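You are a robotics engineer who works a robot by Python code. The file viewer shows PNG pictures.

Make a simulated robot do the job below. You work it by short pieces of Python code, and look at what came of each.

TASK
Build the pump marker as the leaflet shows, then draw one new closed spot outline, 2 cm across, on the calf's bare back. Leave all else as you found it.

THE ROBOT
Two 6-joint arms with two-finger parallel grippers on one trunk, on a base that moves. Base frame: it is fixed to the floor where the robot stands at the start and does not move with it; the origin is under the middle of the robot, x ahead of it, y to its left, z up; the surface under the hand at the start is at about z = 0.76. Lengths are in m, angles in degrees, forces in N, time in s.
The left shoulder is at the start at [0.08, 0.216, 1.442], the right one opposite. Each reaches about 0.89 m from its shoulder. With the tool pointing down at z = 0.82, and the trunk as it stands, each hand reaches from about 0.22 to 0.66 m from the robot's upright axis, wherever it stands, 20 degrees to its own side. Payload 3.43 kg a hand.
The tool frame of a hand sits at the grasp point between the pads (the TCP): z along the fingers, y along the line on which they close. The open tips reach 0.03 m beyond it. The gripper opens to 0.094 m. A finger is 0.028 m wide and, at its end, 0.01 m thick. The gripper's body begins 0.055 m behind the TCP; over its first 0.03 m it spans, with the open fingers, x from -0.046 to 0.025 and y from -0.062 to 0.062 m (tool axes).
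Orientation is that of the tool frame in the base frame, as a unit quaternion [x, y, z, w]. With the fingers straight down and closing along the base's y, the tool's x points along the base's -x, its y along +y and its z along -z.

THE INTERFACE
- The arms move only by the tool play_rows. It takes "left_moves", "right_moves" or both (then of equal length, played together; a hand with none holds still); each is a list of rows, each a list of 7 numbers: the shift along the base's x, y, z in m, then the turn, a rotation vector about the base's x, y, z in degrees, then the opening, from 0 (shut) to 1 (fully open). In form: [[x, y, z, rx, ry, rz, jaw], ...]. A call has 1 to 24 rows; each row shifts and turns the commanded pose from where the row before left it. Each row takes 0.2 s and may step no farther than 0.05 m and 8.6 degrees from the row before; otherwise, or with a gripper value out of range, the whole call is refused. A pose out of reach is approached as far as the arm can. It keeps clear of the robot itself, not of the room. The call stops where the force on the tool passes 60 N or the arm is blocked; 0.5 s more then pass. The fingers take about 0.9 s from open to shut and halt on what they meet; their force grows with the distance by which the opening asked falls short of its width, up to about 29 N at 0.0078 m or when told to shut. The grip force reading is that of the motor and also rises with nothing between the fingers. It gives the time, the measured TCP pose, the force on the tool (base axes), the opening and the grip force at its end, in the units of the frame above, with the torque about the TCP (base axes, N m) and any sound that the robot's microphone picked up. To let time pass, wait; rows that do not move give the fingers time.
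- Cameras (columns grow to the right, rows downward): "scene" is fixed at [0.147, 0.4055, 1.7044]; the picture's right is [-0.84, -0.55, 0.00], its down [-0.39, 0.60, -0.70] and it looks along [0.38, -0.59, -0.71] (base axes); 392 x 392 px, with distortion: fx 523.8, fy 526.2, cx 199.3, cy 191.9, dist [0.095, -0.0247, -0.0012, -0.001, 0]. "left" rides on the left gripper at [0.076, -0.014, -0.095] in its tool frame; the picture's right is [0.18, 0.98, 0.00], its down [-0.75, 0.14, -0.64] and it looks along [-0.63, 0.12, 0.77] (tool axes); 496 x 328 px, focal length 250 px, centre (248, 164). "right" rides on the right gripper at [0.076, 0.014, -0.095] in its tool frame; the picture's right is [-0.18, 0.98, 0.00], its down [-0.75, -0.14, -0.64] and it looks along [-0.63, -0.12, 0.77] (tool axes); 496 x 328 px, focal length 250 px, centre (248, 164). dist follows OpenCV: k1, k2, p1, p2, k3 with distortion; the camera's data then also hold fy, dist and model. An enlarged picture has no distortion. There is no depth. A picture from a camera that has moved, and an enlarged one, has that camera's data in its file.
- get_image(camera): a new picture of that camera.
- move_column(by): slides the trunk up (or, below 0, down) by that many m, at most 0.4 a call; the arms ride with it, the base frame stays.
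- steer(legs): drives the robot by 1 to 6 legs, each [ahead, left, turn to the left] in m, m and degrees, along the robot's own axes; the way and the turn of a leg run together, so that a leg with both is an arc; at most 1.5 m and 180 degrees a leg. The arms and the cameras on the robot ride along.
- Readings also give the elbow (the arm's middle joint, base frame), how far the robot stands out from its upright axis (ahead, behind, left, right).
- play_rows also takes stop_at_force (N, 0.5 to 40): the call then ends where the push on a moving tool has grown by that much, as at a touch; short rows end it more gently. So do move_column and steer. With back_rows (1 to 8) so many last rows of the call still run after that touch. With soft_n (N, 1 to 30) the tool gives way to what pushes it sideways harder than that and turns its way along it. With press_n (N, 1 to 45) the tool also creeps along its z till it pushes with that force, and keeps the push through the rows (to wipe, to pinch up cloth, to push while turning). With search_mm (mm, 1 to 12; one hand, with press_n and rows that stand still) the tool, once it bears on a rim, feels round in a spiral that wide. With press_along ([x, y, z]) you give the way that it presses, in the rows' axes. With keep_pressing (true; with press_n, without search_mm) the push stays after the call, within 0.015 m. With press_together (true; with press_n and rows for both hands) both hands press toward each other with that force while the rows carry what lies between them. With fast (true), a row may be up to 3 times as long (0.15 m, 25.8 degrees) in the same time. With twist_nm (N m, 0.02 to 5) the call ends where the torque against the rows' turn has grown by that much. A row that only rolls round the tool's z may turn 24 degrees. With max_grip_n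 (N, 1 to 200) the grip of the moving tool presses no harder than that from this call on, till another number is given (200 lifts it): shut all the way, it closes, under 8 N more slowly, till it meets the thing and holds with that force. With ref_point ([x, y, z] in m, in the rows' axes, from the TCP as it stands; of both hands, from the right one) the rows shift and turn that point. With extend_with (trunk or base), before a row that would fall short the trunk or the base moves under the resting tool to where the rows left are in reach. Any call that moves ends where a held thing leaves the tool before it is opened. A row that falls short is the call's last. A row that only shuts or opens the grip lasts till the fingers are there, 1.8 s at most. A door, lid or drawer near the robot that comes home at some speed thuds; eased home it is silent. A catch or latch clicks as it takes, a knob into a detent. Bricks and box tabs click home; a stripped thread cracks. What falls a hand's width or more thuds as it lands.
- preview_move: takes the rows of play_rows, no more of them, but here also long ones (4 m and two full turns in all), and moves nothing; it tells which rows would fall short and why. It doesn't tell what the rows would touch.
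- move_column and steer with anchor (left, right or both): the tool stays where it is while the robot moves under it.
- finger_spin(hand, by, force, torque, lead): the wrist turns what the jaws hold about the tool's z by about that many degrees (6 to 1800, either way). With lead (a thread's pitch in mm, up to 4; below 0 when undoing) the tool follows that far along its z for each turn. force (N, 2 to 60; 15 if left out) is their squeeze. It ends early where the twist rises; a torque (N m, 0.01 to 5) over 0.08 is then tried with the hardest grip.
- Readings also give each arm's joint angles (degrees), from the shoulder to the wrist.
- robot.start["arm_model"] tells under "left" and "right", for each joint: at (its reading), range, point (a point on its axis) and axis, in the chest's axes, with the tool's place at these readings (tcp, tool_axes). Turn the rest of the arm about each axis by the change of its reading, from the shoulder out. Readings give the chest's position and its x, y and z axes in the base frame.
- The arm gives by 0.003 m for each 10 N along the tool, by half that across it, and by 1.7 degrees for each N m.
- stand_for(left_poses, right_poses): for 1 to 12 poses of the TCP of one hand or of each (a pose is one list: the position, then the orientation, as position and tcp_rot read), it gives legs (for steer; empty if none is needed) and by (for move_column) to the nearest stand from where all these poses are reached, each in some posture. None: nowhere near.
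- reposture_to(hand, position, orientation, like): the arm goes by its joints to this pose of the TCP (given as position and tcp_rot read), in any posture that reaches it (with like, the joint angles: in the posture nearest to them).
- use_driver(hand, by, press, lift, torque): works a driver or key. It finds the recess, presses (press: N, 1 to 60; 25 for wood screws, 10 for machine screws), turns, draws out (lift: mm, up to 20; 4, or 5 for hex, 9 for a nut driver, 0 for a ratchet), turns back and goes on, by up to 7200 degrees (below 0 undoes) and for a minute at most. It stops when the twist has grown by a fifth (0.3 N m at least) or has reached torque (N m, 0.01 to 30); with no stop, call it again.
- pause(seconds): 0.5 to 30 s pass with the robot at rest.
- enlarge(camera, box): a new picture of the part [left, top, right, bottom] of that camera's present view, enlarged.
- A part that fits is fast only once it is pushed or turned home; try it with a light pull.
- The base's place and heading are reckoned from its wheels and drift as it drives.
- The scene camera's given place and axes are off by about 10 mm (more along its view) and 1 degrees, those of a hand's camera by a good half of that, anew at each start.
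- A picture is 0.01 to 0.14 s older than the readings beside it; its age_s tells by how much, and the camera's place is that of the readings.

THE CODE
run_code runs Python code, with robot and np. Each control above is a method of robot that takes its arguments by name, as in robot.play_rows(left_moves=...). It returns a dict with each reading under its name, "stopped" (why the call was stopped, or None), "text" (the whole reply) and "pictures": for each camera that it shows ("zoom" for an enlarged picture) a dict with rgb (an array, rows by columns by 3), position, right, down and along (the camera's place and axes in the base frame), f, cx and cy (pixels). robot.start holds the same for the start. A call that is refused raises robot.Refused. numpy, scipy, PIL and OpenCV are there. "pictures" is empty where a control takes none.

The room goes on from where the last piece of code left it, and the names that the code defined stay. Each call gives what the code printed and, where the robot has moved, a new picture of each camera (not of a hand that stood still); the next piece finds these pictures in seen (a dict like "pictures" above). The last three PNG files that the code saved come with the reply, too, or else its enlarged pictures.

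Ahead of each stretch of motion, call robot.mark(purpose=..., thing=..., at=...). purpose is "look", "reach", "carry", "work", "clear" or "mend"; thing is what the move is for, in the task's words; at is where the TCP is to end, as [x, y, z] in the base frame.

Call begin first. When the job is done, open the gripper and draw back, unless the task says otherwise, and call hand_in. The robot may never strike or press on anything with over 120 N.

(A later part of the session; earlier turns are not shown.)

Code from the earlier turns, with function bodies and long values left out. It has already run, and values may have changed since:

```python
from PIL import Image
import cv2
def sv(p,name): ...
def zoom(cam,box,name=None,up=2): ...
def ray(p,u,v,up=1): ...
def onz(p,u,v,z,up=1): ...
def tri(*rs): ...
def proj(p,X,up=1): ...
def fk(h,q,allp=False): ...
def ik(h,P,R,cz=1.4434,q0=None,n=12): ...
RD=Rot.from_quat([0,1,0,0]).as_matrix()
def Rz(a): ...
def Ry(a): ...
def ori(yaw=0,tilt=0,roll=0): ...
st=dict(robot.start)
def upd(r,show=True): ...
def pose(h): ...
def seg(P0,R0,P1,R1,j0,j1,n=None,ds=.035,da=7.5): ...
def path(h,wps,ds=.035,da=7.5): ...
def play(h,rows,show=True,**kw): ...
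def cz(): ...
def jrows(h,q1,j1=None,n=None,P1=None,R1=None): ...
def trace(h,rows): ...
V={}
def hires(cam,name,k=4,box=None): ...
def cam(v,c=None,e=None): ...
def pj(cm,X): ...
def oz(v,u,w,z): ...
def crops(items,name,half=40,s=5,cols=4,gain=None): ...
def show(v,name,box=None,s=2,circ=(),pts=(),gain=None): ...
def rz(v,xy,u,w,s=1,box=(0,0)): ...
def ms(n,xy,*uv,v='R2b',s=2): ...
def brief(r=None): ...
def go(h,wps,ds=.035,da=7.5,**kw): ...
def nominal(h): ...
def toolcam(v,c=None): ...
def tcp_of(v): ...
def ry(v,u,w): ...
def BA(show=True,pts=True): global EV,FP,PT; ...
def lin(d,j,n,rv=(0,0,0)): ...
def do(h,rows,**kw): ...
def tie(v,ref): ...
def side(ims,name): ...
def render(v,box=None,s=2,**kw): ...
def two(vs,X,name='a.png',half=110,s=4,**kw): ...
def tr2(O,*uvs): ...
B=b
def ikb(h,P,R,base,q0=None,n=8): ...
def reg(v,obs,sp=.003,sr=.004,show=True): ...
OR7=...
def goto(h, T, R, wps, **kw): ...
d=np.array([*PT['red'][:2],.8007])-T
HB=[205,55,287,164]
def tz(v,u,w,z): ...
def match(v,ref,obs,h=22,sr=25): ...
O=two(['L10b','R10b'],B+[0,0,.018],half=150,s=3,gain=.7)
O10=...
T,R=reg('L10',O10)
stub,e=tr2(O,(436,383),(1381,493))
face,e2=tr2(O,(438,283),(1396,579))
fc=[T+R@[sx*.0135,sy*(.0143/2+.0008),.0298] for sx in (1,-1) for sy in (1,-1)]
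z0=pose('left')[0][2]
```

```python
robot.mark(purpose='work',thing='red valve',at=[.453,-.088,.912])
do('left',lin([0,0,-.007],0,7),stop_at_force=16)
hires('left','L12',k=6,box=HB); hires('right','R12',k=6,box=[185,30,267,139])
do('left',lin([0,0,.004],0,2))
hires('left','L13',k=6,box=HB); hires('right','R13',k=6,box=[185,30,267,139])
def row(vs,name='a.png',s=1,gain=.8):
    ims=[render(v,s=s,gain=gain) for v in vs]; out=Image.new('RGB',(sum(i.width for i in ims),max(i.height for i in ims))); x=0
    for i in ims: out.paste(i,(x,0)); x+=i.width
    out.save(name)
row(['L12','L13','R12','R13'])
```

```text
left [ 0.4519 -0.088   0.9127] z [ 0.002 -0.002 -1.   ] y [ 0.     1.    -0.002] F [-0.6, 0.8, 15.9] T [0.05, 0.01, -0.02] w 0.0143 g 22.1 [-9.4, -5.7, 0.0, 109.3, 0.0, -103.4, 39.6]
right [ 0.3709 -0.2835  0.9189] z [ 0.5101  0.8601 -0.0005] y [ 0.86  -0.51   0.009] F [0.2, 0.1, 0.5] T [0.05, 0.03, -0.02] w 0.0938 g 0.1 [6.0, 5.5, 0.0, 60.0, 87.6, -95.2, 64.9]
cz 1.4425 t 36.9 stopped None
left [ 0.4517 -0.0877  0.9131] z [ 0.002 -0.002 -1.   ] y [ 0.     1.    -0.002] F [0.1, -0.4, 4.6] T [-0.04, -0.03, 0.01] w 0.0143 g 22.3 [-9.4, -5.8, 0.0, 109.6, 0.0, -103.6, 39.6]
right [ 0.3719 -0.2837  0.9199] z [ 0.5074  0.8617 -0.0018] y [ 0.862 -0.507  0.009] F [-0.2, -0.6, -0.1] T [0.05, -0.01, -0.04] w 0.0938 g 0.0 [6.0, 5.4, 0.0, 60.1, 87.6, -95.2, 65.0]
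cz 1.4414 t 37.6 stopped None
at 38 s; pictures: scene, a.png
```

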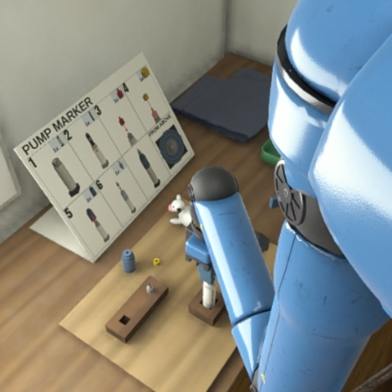

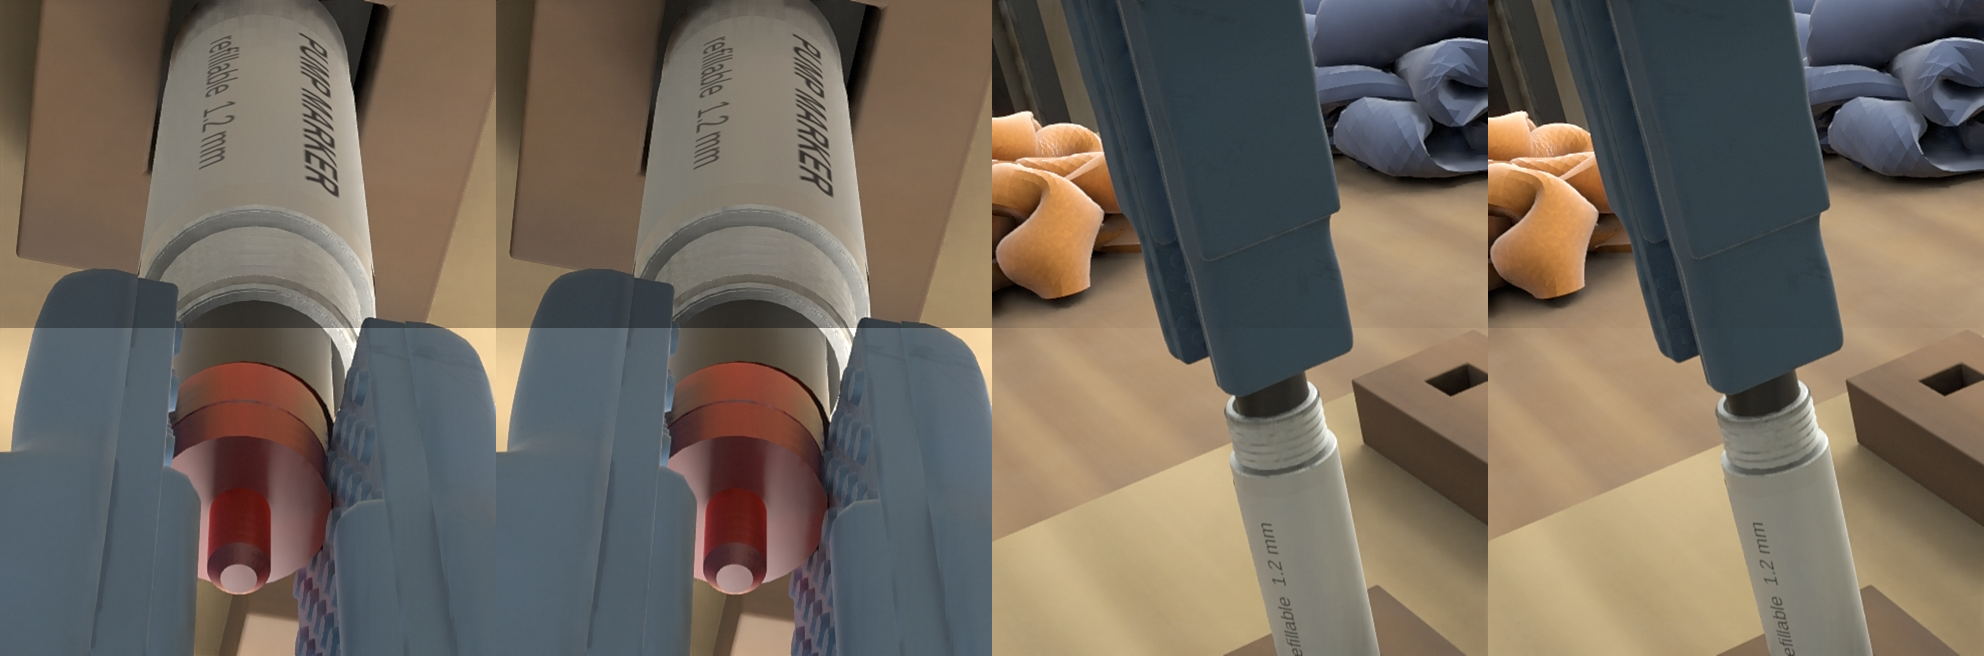

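```python
do('left',lin([0,0,.0055],0,2))
hires('left','L14',k=6,box=HB); hires('right','R14',k=6,box=[185,30,267,139]); row(['L13','L14','R13','R14'])
```

```text
left [ 0.4516 -0.0852  0.9159] z [ 0.    -0.002 -1.   ] y [ 0.     1.    -0.002] F [0.3, 0.5, -0.7] T [0.0, -0.02, -0.02] w 0.0143 g 22.3 [-9.3, -5.7, 0.0, 110.2, 0.0, -104.5, 39.6]
right [ 0.3723 -0.2837  0.9199] z [ 0.5074  0.8617 -0.0004] y [ 0.862 -0.507  0.006] F [-0.6, 0.3, 0.5] T [-0.01, -0.01, 0.04] w 0.0938 g 0.1 [6.0, 5.4, 0.0, 60.2, 87.6, -95.2, 65.0]
cz 1.4415 t 38.4 stopped None
at 38 s; pictures: scene, left, a.png
```

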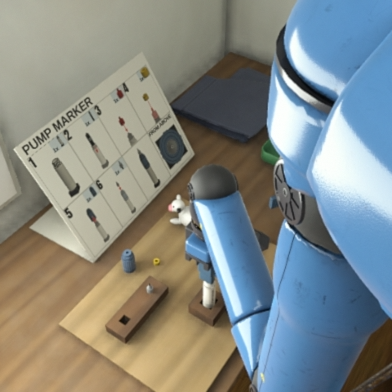

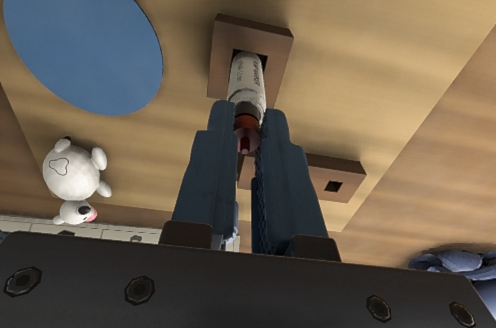

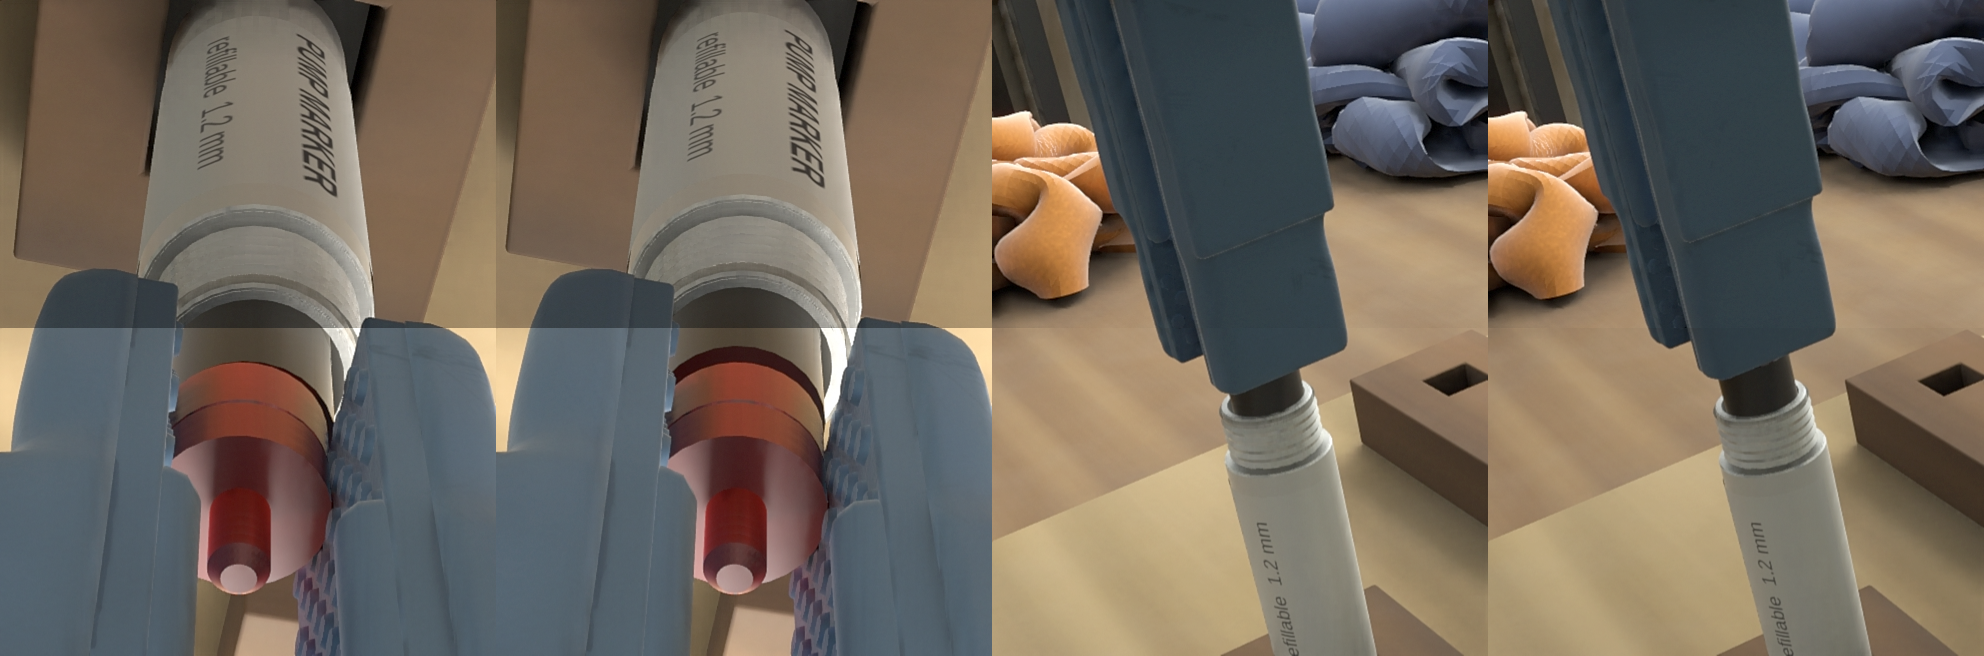

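```python
play('left',lin([0,0,.006],0,2),False)
do('left',lin([0,-.0003,-.007],0,3)+lin([0,0,-.006],0,6),stop_at_force=5)
if pose('left')[0][2]<.915:
    do('left',lin([0,0,0],0,6),press_n=30)
    hires('left','L15',k=6,box=HB); hires('right','R15',k=6,box=[185,30,267,139]); row(['L13','L15','R13','R15'])
```

```text
left [ 0.4531 -0.0872  0.9146] z [ 0.002 -0.002 -1.   ] y [ 0.     1.    -0.002] F [0.4, 0.7, 1.3] T [0.01, 0.0, 0.0] w 0.0143 g 22.1 [-9.4, -5.6, 0.0, 109.5, 0.0, -103.8, 39.7]
right [ 0.3722 -0.2837  0.9198] z [ 0.5091  0.8607 -0.0009] y [ 0.861 -0.509  0.004] F [-0.3, -0.6, -0.4] T [0.02, 0.0, 0.01] w 0.0938 g 0.0 [6.0, 5.4, 0.0, 60.1, 87.6, -95.2, 65.0]
cz 1.4415 t 41.5 stopped stopped in row 9 (left hand): the force on the tool changed by as much as was asked; the commanded pose now lies on the row's line, as far along as the tool got
  > stopped in row 9 (left hand): the force on the tool changed by as much as was asked; the commanded pose now lies on the row's line, as far along as the tool got
left [ 0.4517 -0.0884  0.9117] z [ 0.01   -0.002  -0.9999] y [ 0.     1.    -0.002] F [-0.7, 2.6, 30.1] T [0.12, 0.0, -0.02] w 0.0143 g 21.9 [-9.5, -5.6, 0.0, 108.9, -0.2, -103.0, 39.7]
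right [ 0.3703 -0.2839  0.9198] z [0.5084 0.8611 0.0014] y [ 0.861 -0.508  0.009] F [0.3, -0.3, 0.4] T [0.01, 0.0, 0.0] w 0.0938 g 0.1 [6.0, 5.5, 0.0, 59.9, 87.6, -95.2, 64.9]
cz 1.4423 t 42.8 stopped None
at 43 s; pictures: scene, right, left, a.png
```

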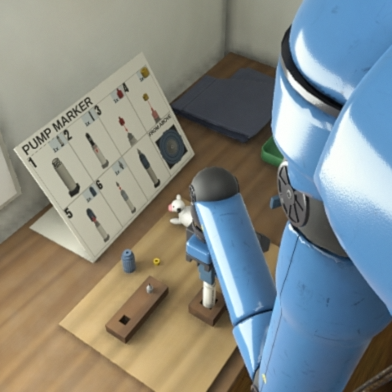

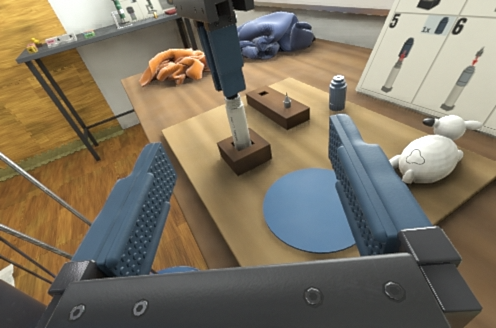

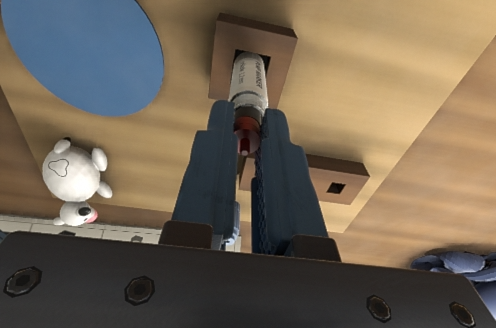

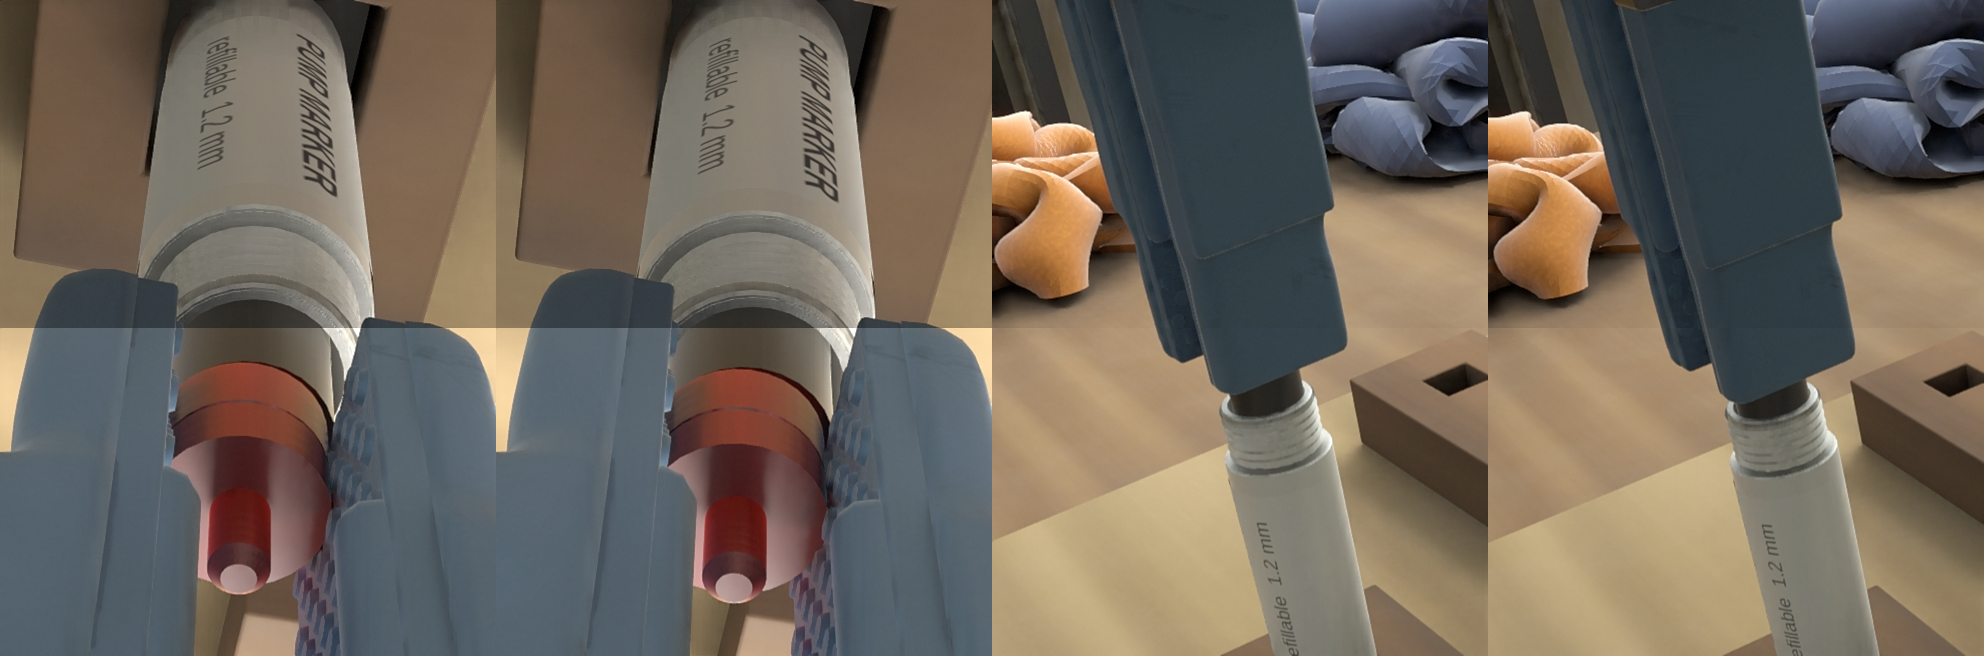

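```python
do('left',lin([0,0,.0035],0,2))
F=st['left_contact_force'][2]
if F>1.5: do('left',lin([0,0,F*.00042+.003],0,3))
hires('left','L16',k=6,box=HB); hires('right','R16',k=6,box=[185,30,267,139]); row(['L15','L16','R15','R16'])
```

```text
left [ 0.4519 -0.0886  0.9118] z [ 0.008  0.    -1.   ] y [0. 1. 0.] F [0.5, 1.4, 21.5] T [0.12, -0.01, 0.02] w 0.0143 g 22.1 [-9.5, -5.5, 0.0, 108.9, -0.2, -103.2, 39.8]
right [ 0.3703 -0.2838  0.9199] z [ 0.5063  0.8623 -0.    ] y [ 0.862 -0.506  0.011] F [0.0, -0.4, 0.2] T [0.03, 0.04, 0.02] w 0.0938 g 0.0 [6.0, 5.4, 0.0, 60.1, 87.6, -95.2, 64.9]
cz 1.4422 t 43.5 stopped None
left [ 0.4525 -0.0886  0.915 ] z [ 0.    -0.002 -1.   ] y [ 0.     1.    -0.002] F [0.6, -0.3, -0.1] T [-0.04, 0.0, 0.0] w 0.0143 g 21.9 [-9.4, -5.6, 0.0, 109.8, 0.0, -104.3, 39.7]
right [ 0.3738 -0.2844  0.9197] z [ 0.5085  0.8611 -0.001 ] y [ 0.861 -0.508  0.008] F [-0.6, 0.1, 0.7] T [0.01, 0.0, -0.01] w 0.0938 g 0.1 [6.0, 5.4, 0.0, 60.3, 87.6, -95.2, 65.1]
cz 1.4417 t 44.4 stopped None
at 44 s; pictures: scene, right, left, a.png
```

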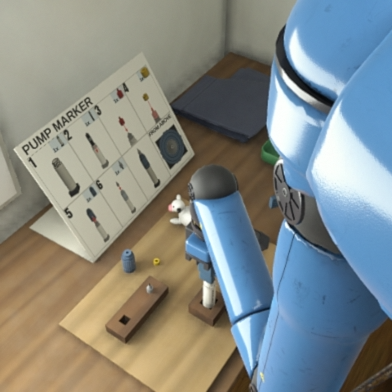

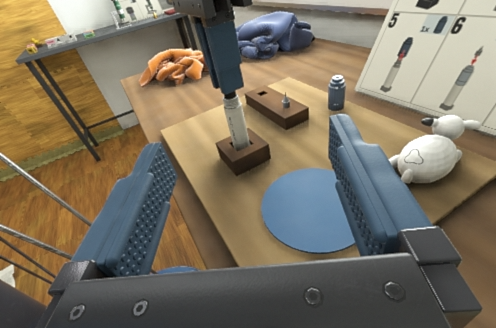

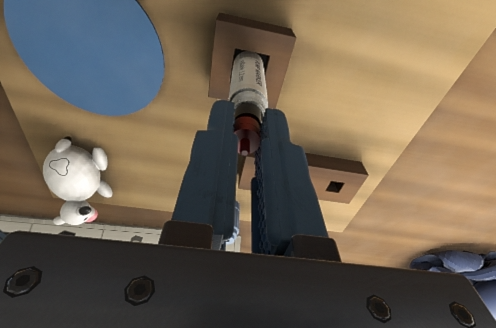

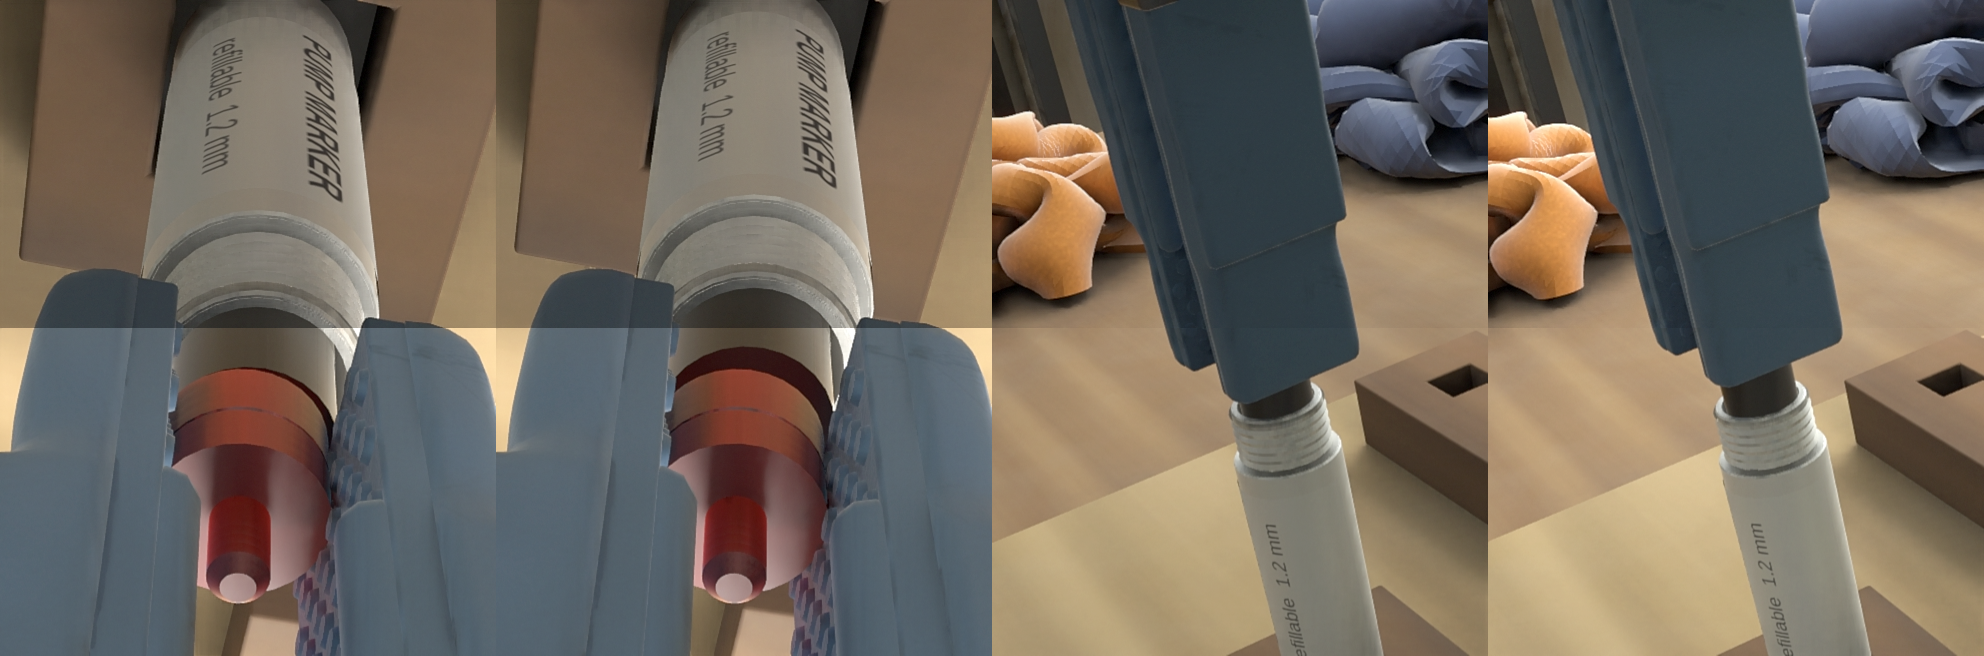

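```python
do('left',lin([0,0.0005,-.0042],0,2))
robot.mark(purpose='clear',thing='red valve',at=[.46,-.088,.94])
T=pose('left')[0]+[-.0005,0,0]
rows=lin([0,0,0],.33,1)+lin([.004,0,.028],.33,2)
play('left',rows,False)
robot.mark(purpose='reach',thing='yellow ring',at=[.609,-.118,.80])
T=pose('left')[0]+[-.0008,-.0003,0]
goto('left',T,RD,[([.52,-.10,.925],RD,.33),([.597,-.118,.855],RD,.33),([*PT['yel'][:2],.82],RD,.33,3)])
hires('left','L17'); sv(V['L17'],'a.png')
hires('right','R17'); hires('right','R17b',k=6,box=[185,30,267,139]); reg('R17',match('R17','R7',OR7)); tie('R17b','R17'); show('R17b','b.png',s=2)
```

```text
left [ 0.4531 -0.0875  0.9116] z [ 0.    -0.002 -1.   ] y [ 0.     1.    -0.002] F [-0.4, -0.2, 2.5] T [0.01, 0.0, -0.01] w 0.0143 g 22.2 [-9.4, -5.7, 0.0, 109.3, 0.0, -103.6, 39.6]
right [ 0.3733 -0.2842  0.9197] z [0.5091 0.8607 0.0002] y [ 0.861 -0.509  0.008] F [0.2, -0.2, -0.3] T [-0.01, 0.0, -0.01] w 0.0938 g 0.0 [6.0, 5.4, 0.0, 60.2, 87.6, -95.2, 65.0]
cz 1.4421 t 45.2 stopped None
left [ 0.61   -0.118   0.8202] z [ 0.    -0.002 -1.   ] y [ 0.     1.    -0.002] F [-0.6, 0.6, 0.5] T [0.03, -0.02, 0.0] w 0.0311 g 0.0 [0.2, 19.7, 0.0, 61.0, 0.0, -80.7, 30.1]
right [ 0.3736 -0.2843  0.9193] z [ 0.5074  0.8617 -0.0004] y [ 0.862 -0.507  0.006] F [-0.4, 0.1, -0.2] T [0.04, -0.03, 0.01] w 0.0938 g 0.1 [6.0, 5.4, 0.0, 60.1, 87.6, -95.2, 65.0]
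cz 1.442 t 49.5 stopped None
R17 res [ 1.  -1.5 -1.   0.3  0.3 -0.3  0.6  1.3 -0.2  0.1  0.1 -0.2 -0.1  1.2
  0.1 -0.2  1.  -0.6 -0.6 -1.   0.1  0.6  0.1  1.1 -0.8 -1.   0.2  0.1
 -0.4  0.3] 
 tcp [ 0.3719 -0.285   0.9181] minus reading [-0.0017 -0.0007 -0.0012] rot [ 0.11  0.03 -0.04] z [0.508  0.8614 0.001 ]
at 49 s; pictures: scene, left, a.png, b.png
```

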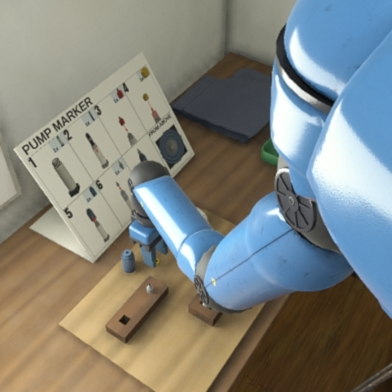

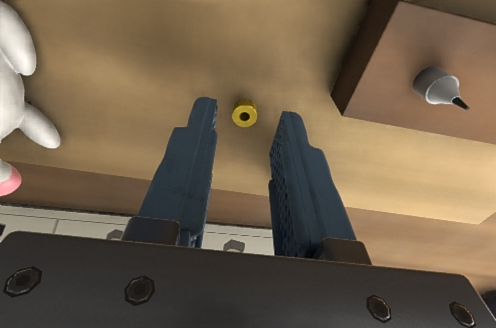

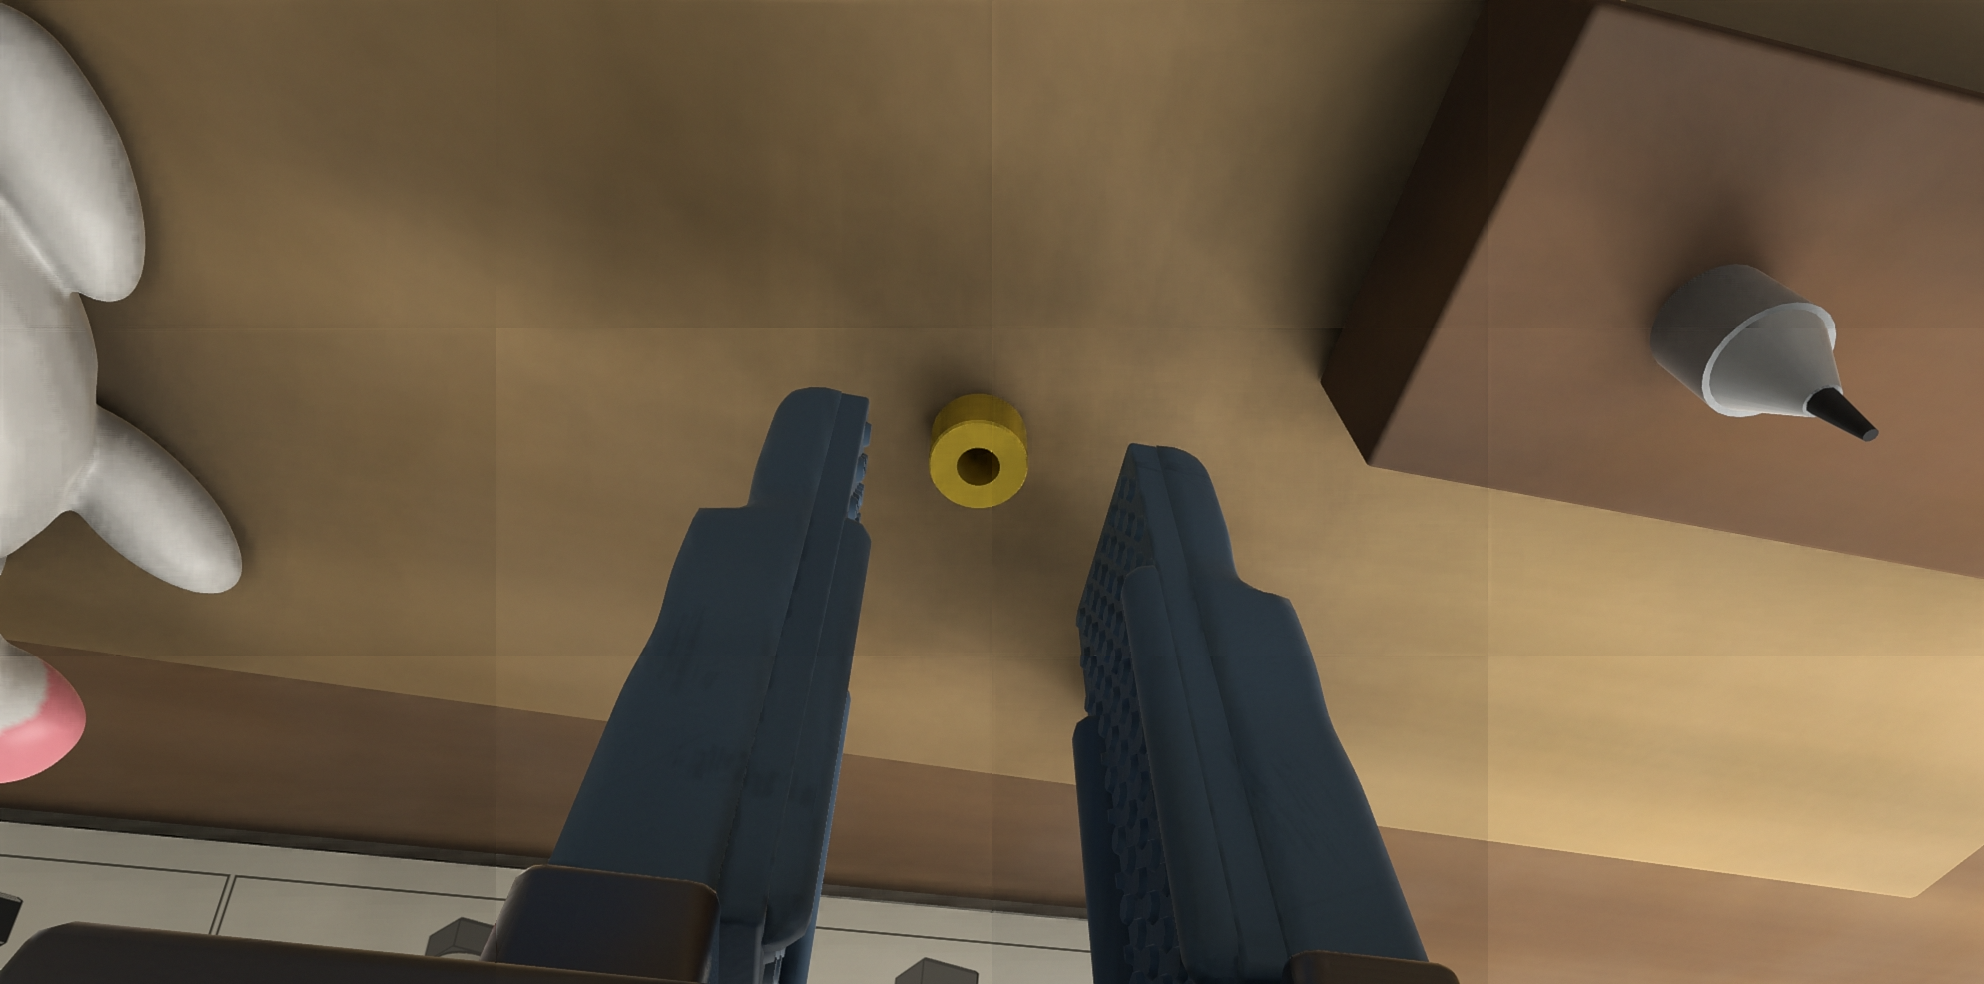

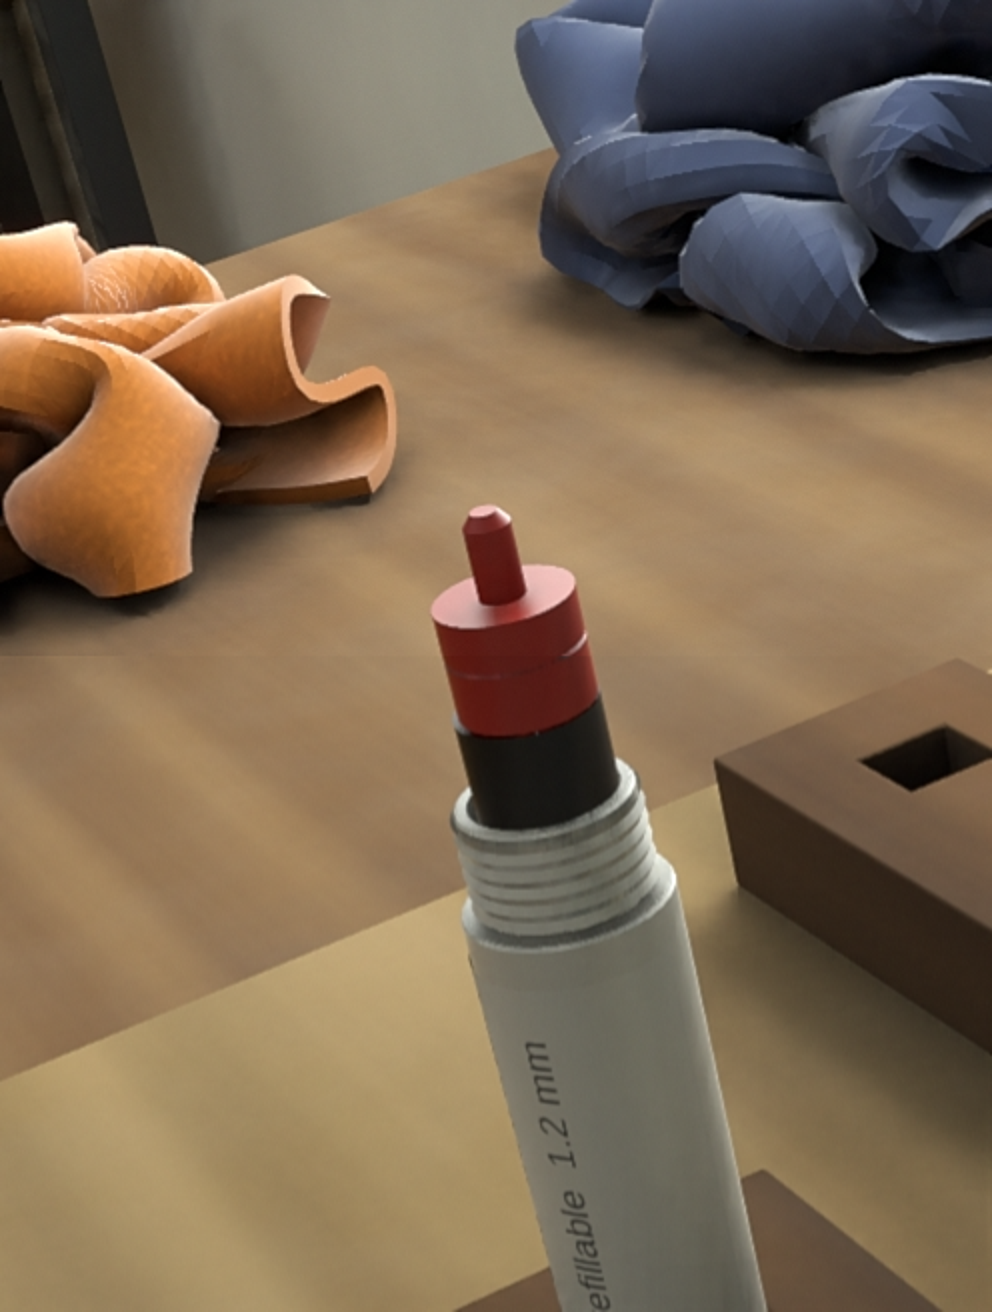

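```python
T,R=reg('L17',dict(yel=(978.5,466.5),At=(1597,3),Dt=(1367,464),Db=(1321,383),nib=(1870.5,435),mFL=(1915,898),d56=(233,875.5)))
d=np.array([*PT['yel'][:2],.8005])-T; print(d); ms('stem',[.4528,-.087],(483,513),(503,597),v='R17b')
assert np.abs(d[:2]).max()<.003
do('left',lin(d,.28,3)+lin([0,0,0],.28,1)+lin([0,0,0],0,2),max_grip_n=12)
hires('left','L18',k=6,box=HB); TY=T+d
assert .011<st['left_width']<.015
robot.mark(purpose='carry',thing='yellow ring',at=[.4528,-.087,.924])
goto('left',TY,RD,[(TY+[-.005,0,.04],RD,0,2),([.54,-.105,.92],RD,0),([.48,-.092,.948],RD,0),([.4525,-.0868,.944],RD,0,2)])
def both(n,X,box=[185,15,267,124],**kw):
    hires('left',f'L{n}'); hires('left',f'L{n}b',k=6,box=HB); hires('right',f'R{n}'); hires('right',f'R{n}b',k=6,box=box)
    sv(V[f'L{n}'],'b.png'); reg(f'R{n}',match(f'R{n}','R7',OR7),show=False); tie(f'R{n}b',f'R{n}')
    return two([f'L{n}b',f'R{n}b'],X,half=150,s=3,gain=.7,**kw)
O=both(19,np.array([.4528,-.087,.904]))
```

```text
L17 res [ -1.4  -3.6  -0.5   2.5  -2.1  -1.9   1.5  -1.1   1.9   0.4  -0.5   0.3
 479.3  39.9] 
 tcp [ 0.6087 -0.1176  0.8211] minus reading [-0.0013  0.0004  0.0009] rot [ 0.03 -0.08  0.22] z [ 0.0014 -0.0015 -1.    ]
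[ 0.0005 -0.0008 -0.0206]
stem [(0.1, 0.9014), (0.1, 0.8927)]
left [ 0.611  -0.1174  0.7996] z [ 0.    -0.002 -1.   ] y [ 0.     1.    -0.002] F [-0.6, 0.1, 0.1] T [0.02, 0.0, -0.01] w 0.0128 g 11.6 [0.2, 21.6, 0.0, 54.0, 0.0, -75.6, 30.1]
right [ 0.3735 -0.2843  0.9193] z [ 0.5074  0.8617 -0.0004] y [ 0.862 -0.507  0.006] F [-0.2, -1.1, -0.4] T [0.0, 0.02, 0.05] w 0.0938 g 0.0 [6.0, 5.4, 0.0, 60.1, 87.6, -95.2, 65.0]
cz 1.442 t 52.3 stopped None
left [ 0.454  -0.086   0.9396] z [ 0.    -0.002 -1.   ] y [ 0.     1.    -0.002] F [0.6, -0.2, 0.3] T [0.03, 0.02, 0.02] w 0.0128 g 11.6 [-9.2, -4.7, 0.0, 113.5, 0.0, -108.8, 39.5]
right [ 0.3735 -0.2842  0.9195] z [ 0.5085  0.8611 -0.001 ] y [ 0.861 -0.508  0.008] F [0.0, -0.3, 0.2] T [0.01, 0.04, -0.01] w 0.0938 g 0.2 [6.0, 5.4, 0.0, 60.1, 87.6, -95.2, 65.0]
cz 1.442 t 54.5 stopped None
at 55 s; pictures: scene, left, b.png, a.png
```

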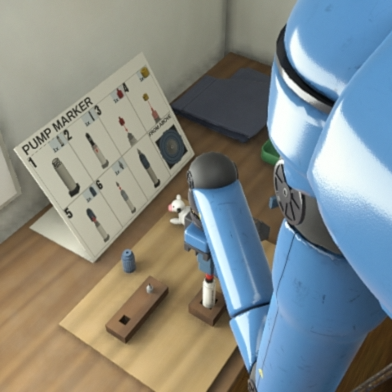

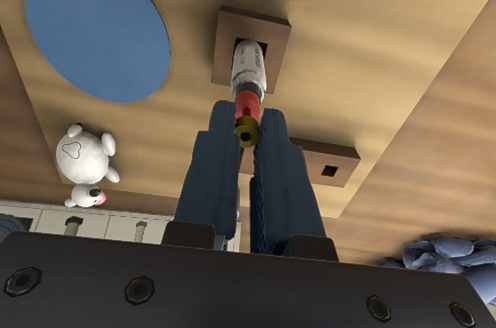

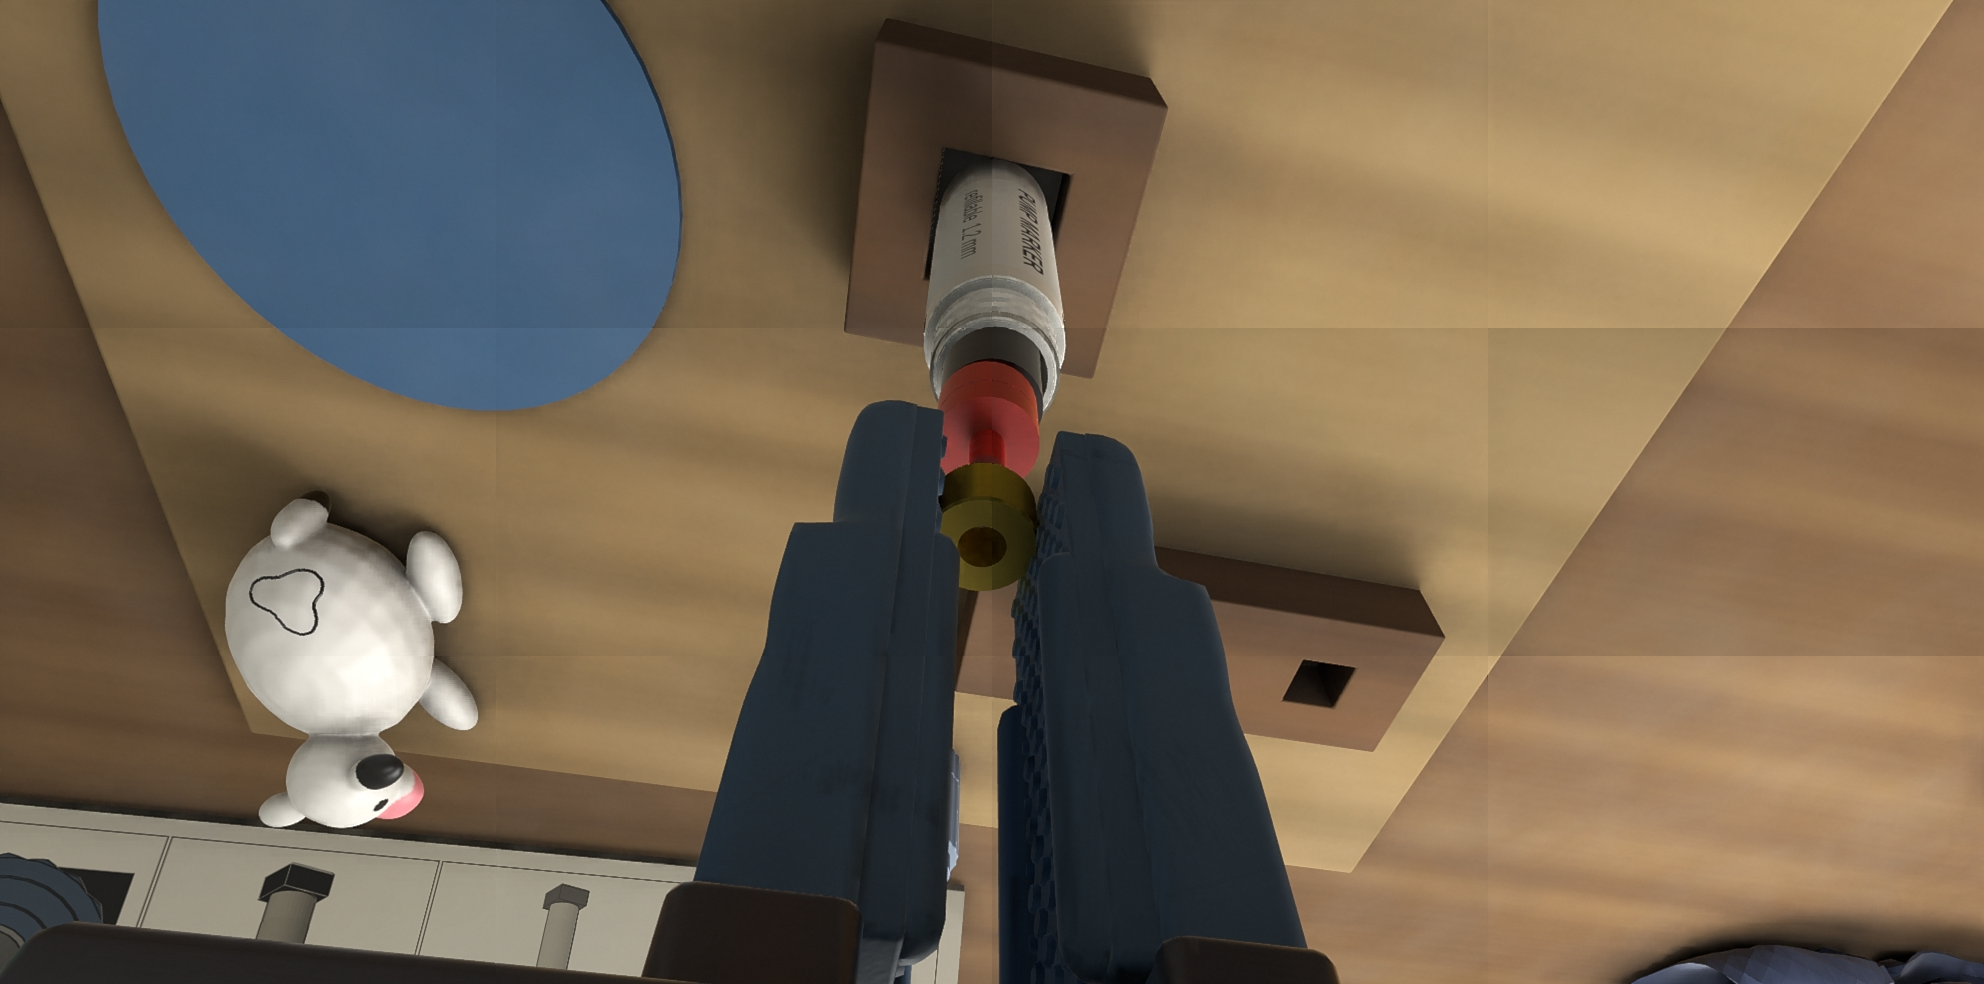

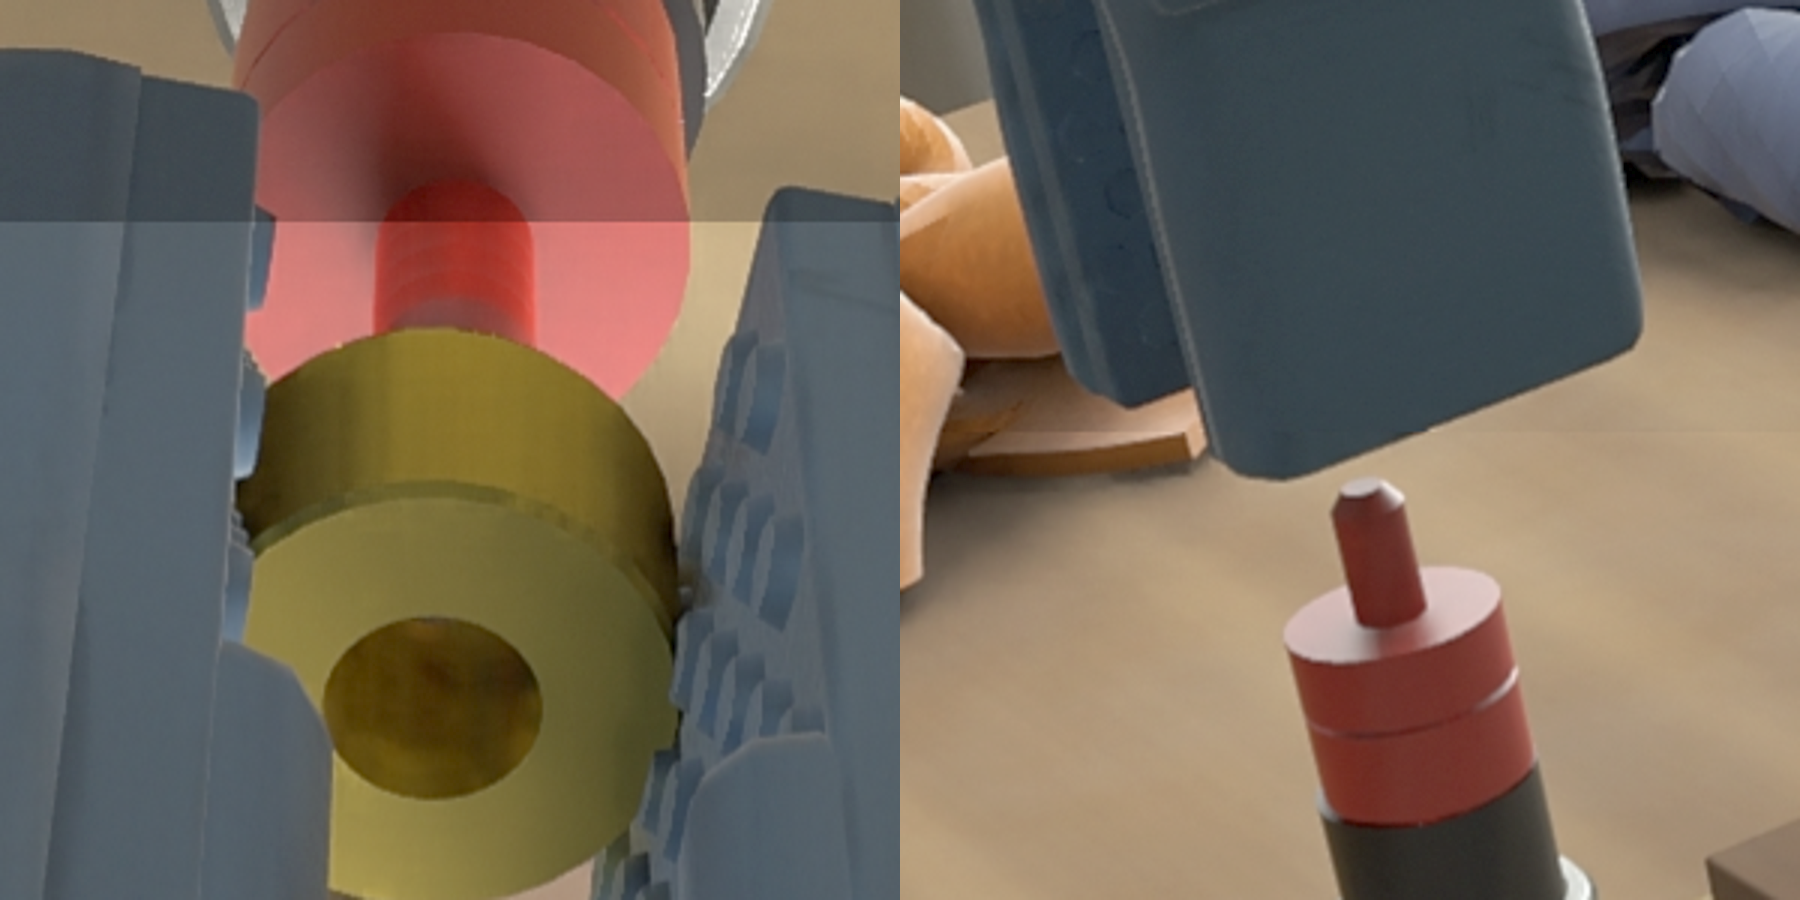

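```python
O19=dict(Ht=(844,331),Et=(1092,378),Ft=(1168,107),Fb=(1151,78),Bt=(1446,637),Bb=(1420,589),Ct=(1374,751),Dt=(954,691),mFL=(1351,873),d67=(441,861),d78=(169,837))
T,R=reg('L19',O19); tie('L19b','L19')
face,e=tr2(O,(455,243),(1393,614)); print(face,e,'in tool',R.T@(face-T))
u,w=O[0][1]+433/3,O[0][2]+708/3; print('ring in tool',[tz('L19b',u,w,z) for z in (.022,.023,.024)])
T17,_=reg('L17',dict(yel=(978.5,466.5),At=(1597,3),Dt=(1367,464),Db=(1321,383),nib=(1870.5,435),mFL=(1915,898),d67=(233,875.5)))
fc=[T+R@[sx*.0135,sy*(.0128/2+.0008),.0298] for sx in (1,-1) for sy in (1,-1)]; y=tz('L19b',u,w,.023)
two(['L19b','R19b'],[.4528,-.087,.904],half=150,s=3,gain=.7,pts=fc,circ=[(T+R@y,.007),(T+R@(y+[0,0,.0088]),.007),(face,.0075)])
```

```text
L19 res [ 0.2 -0.4  0.3  0.6  0.3 -0.2 -1.  -0.2 -0.4  0.2 -0.6  1.2  0.1  0.
  0.6 -0.1  1.5 -0.5 -0.7 -0.3  0.2  0.2] 
 tcp [ 0.4534 -0.088   0.94  ] minus reading [-0.0006 -0.002   0.0004] rot [ 0.15 -0.05  0.05] z [ 0.0008  0.0006 -1.    ]
[ 0.4526 -0.0875  0.8928] [0.0002, 0.0002] in tool [0.0008 0.0004 0.0471]
ring in tool [array([0.0001, 0.    , 0.022 ]), array([-0.0006,  0.0001,  0.023 ]), array([-0.0012,  0.0003,  0.024 ])]
L17 res [-0.  -1.5 -1.4  4.8 -1.2 -0.8  1.9  0.3  1.8  0.1  0.4 -0.5 -0.6 -0.2] 
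 tcp [ 0.6085 -0.1179  0.8211] minus reading [-0.0015  0.0001  0.0009] rot [0.13 0.07 0.12] z [-0.0012  0.0002 -1.    ]
at 55 s; pictures: a.png
```

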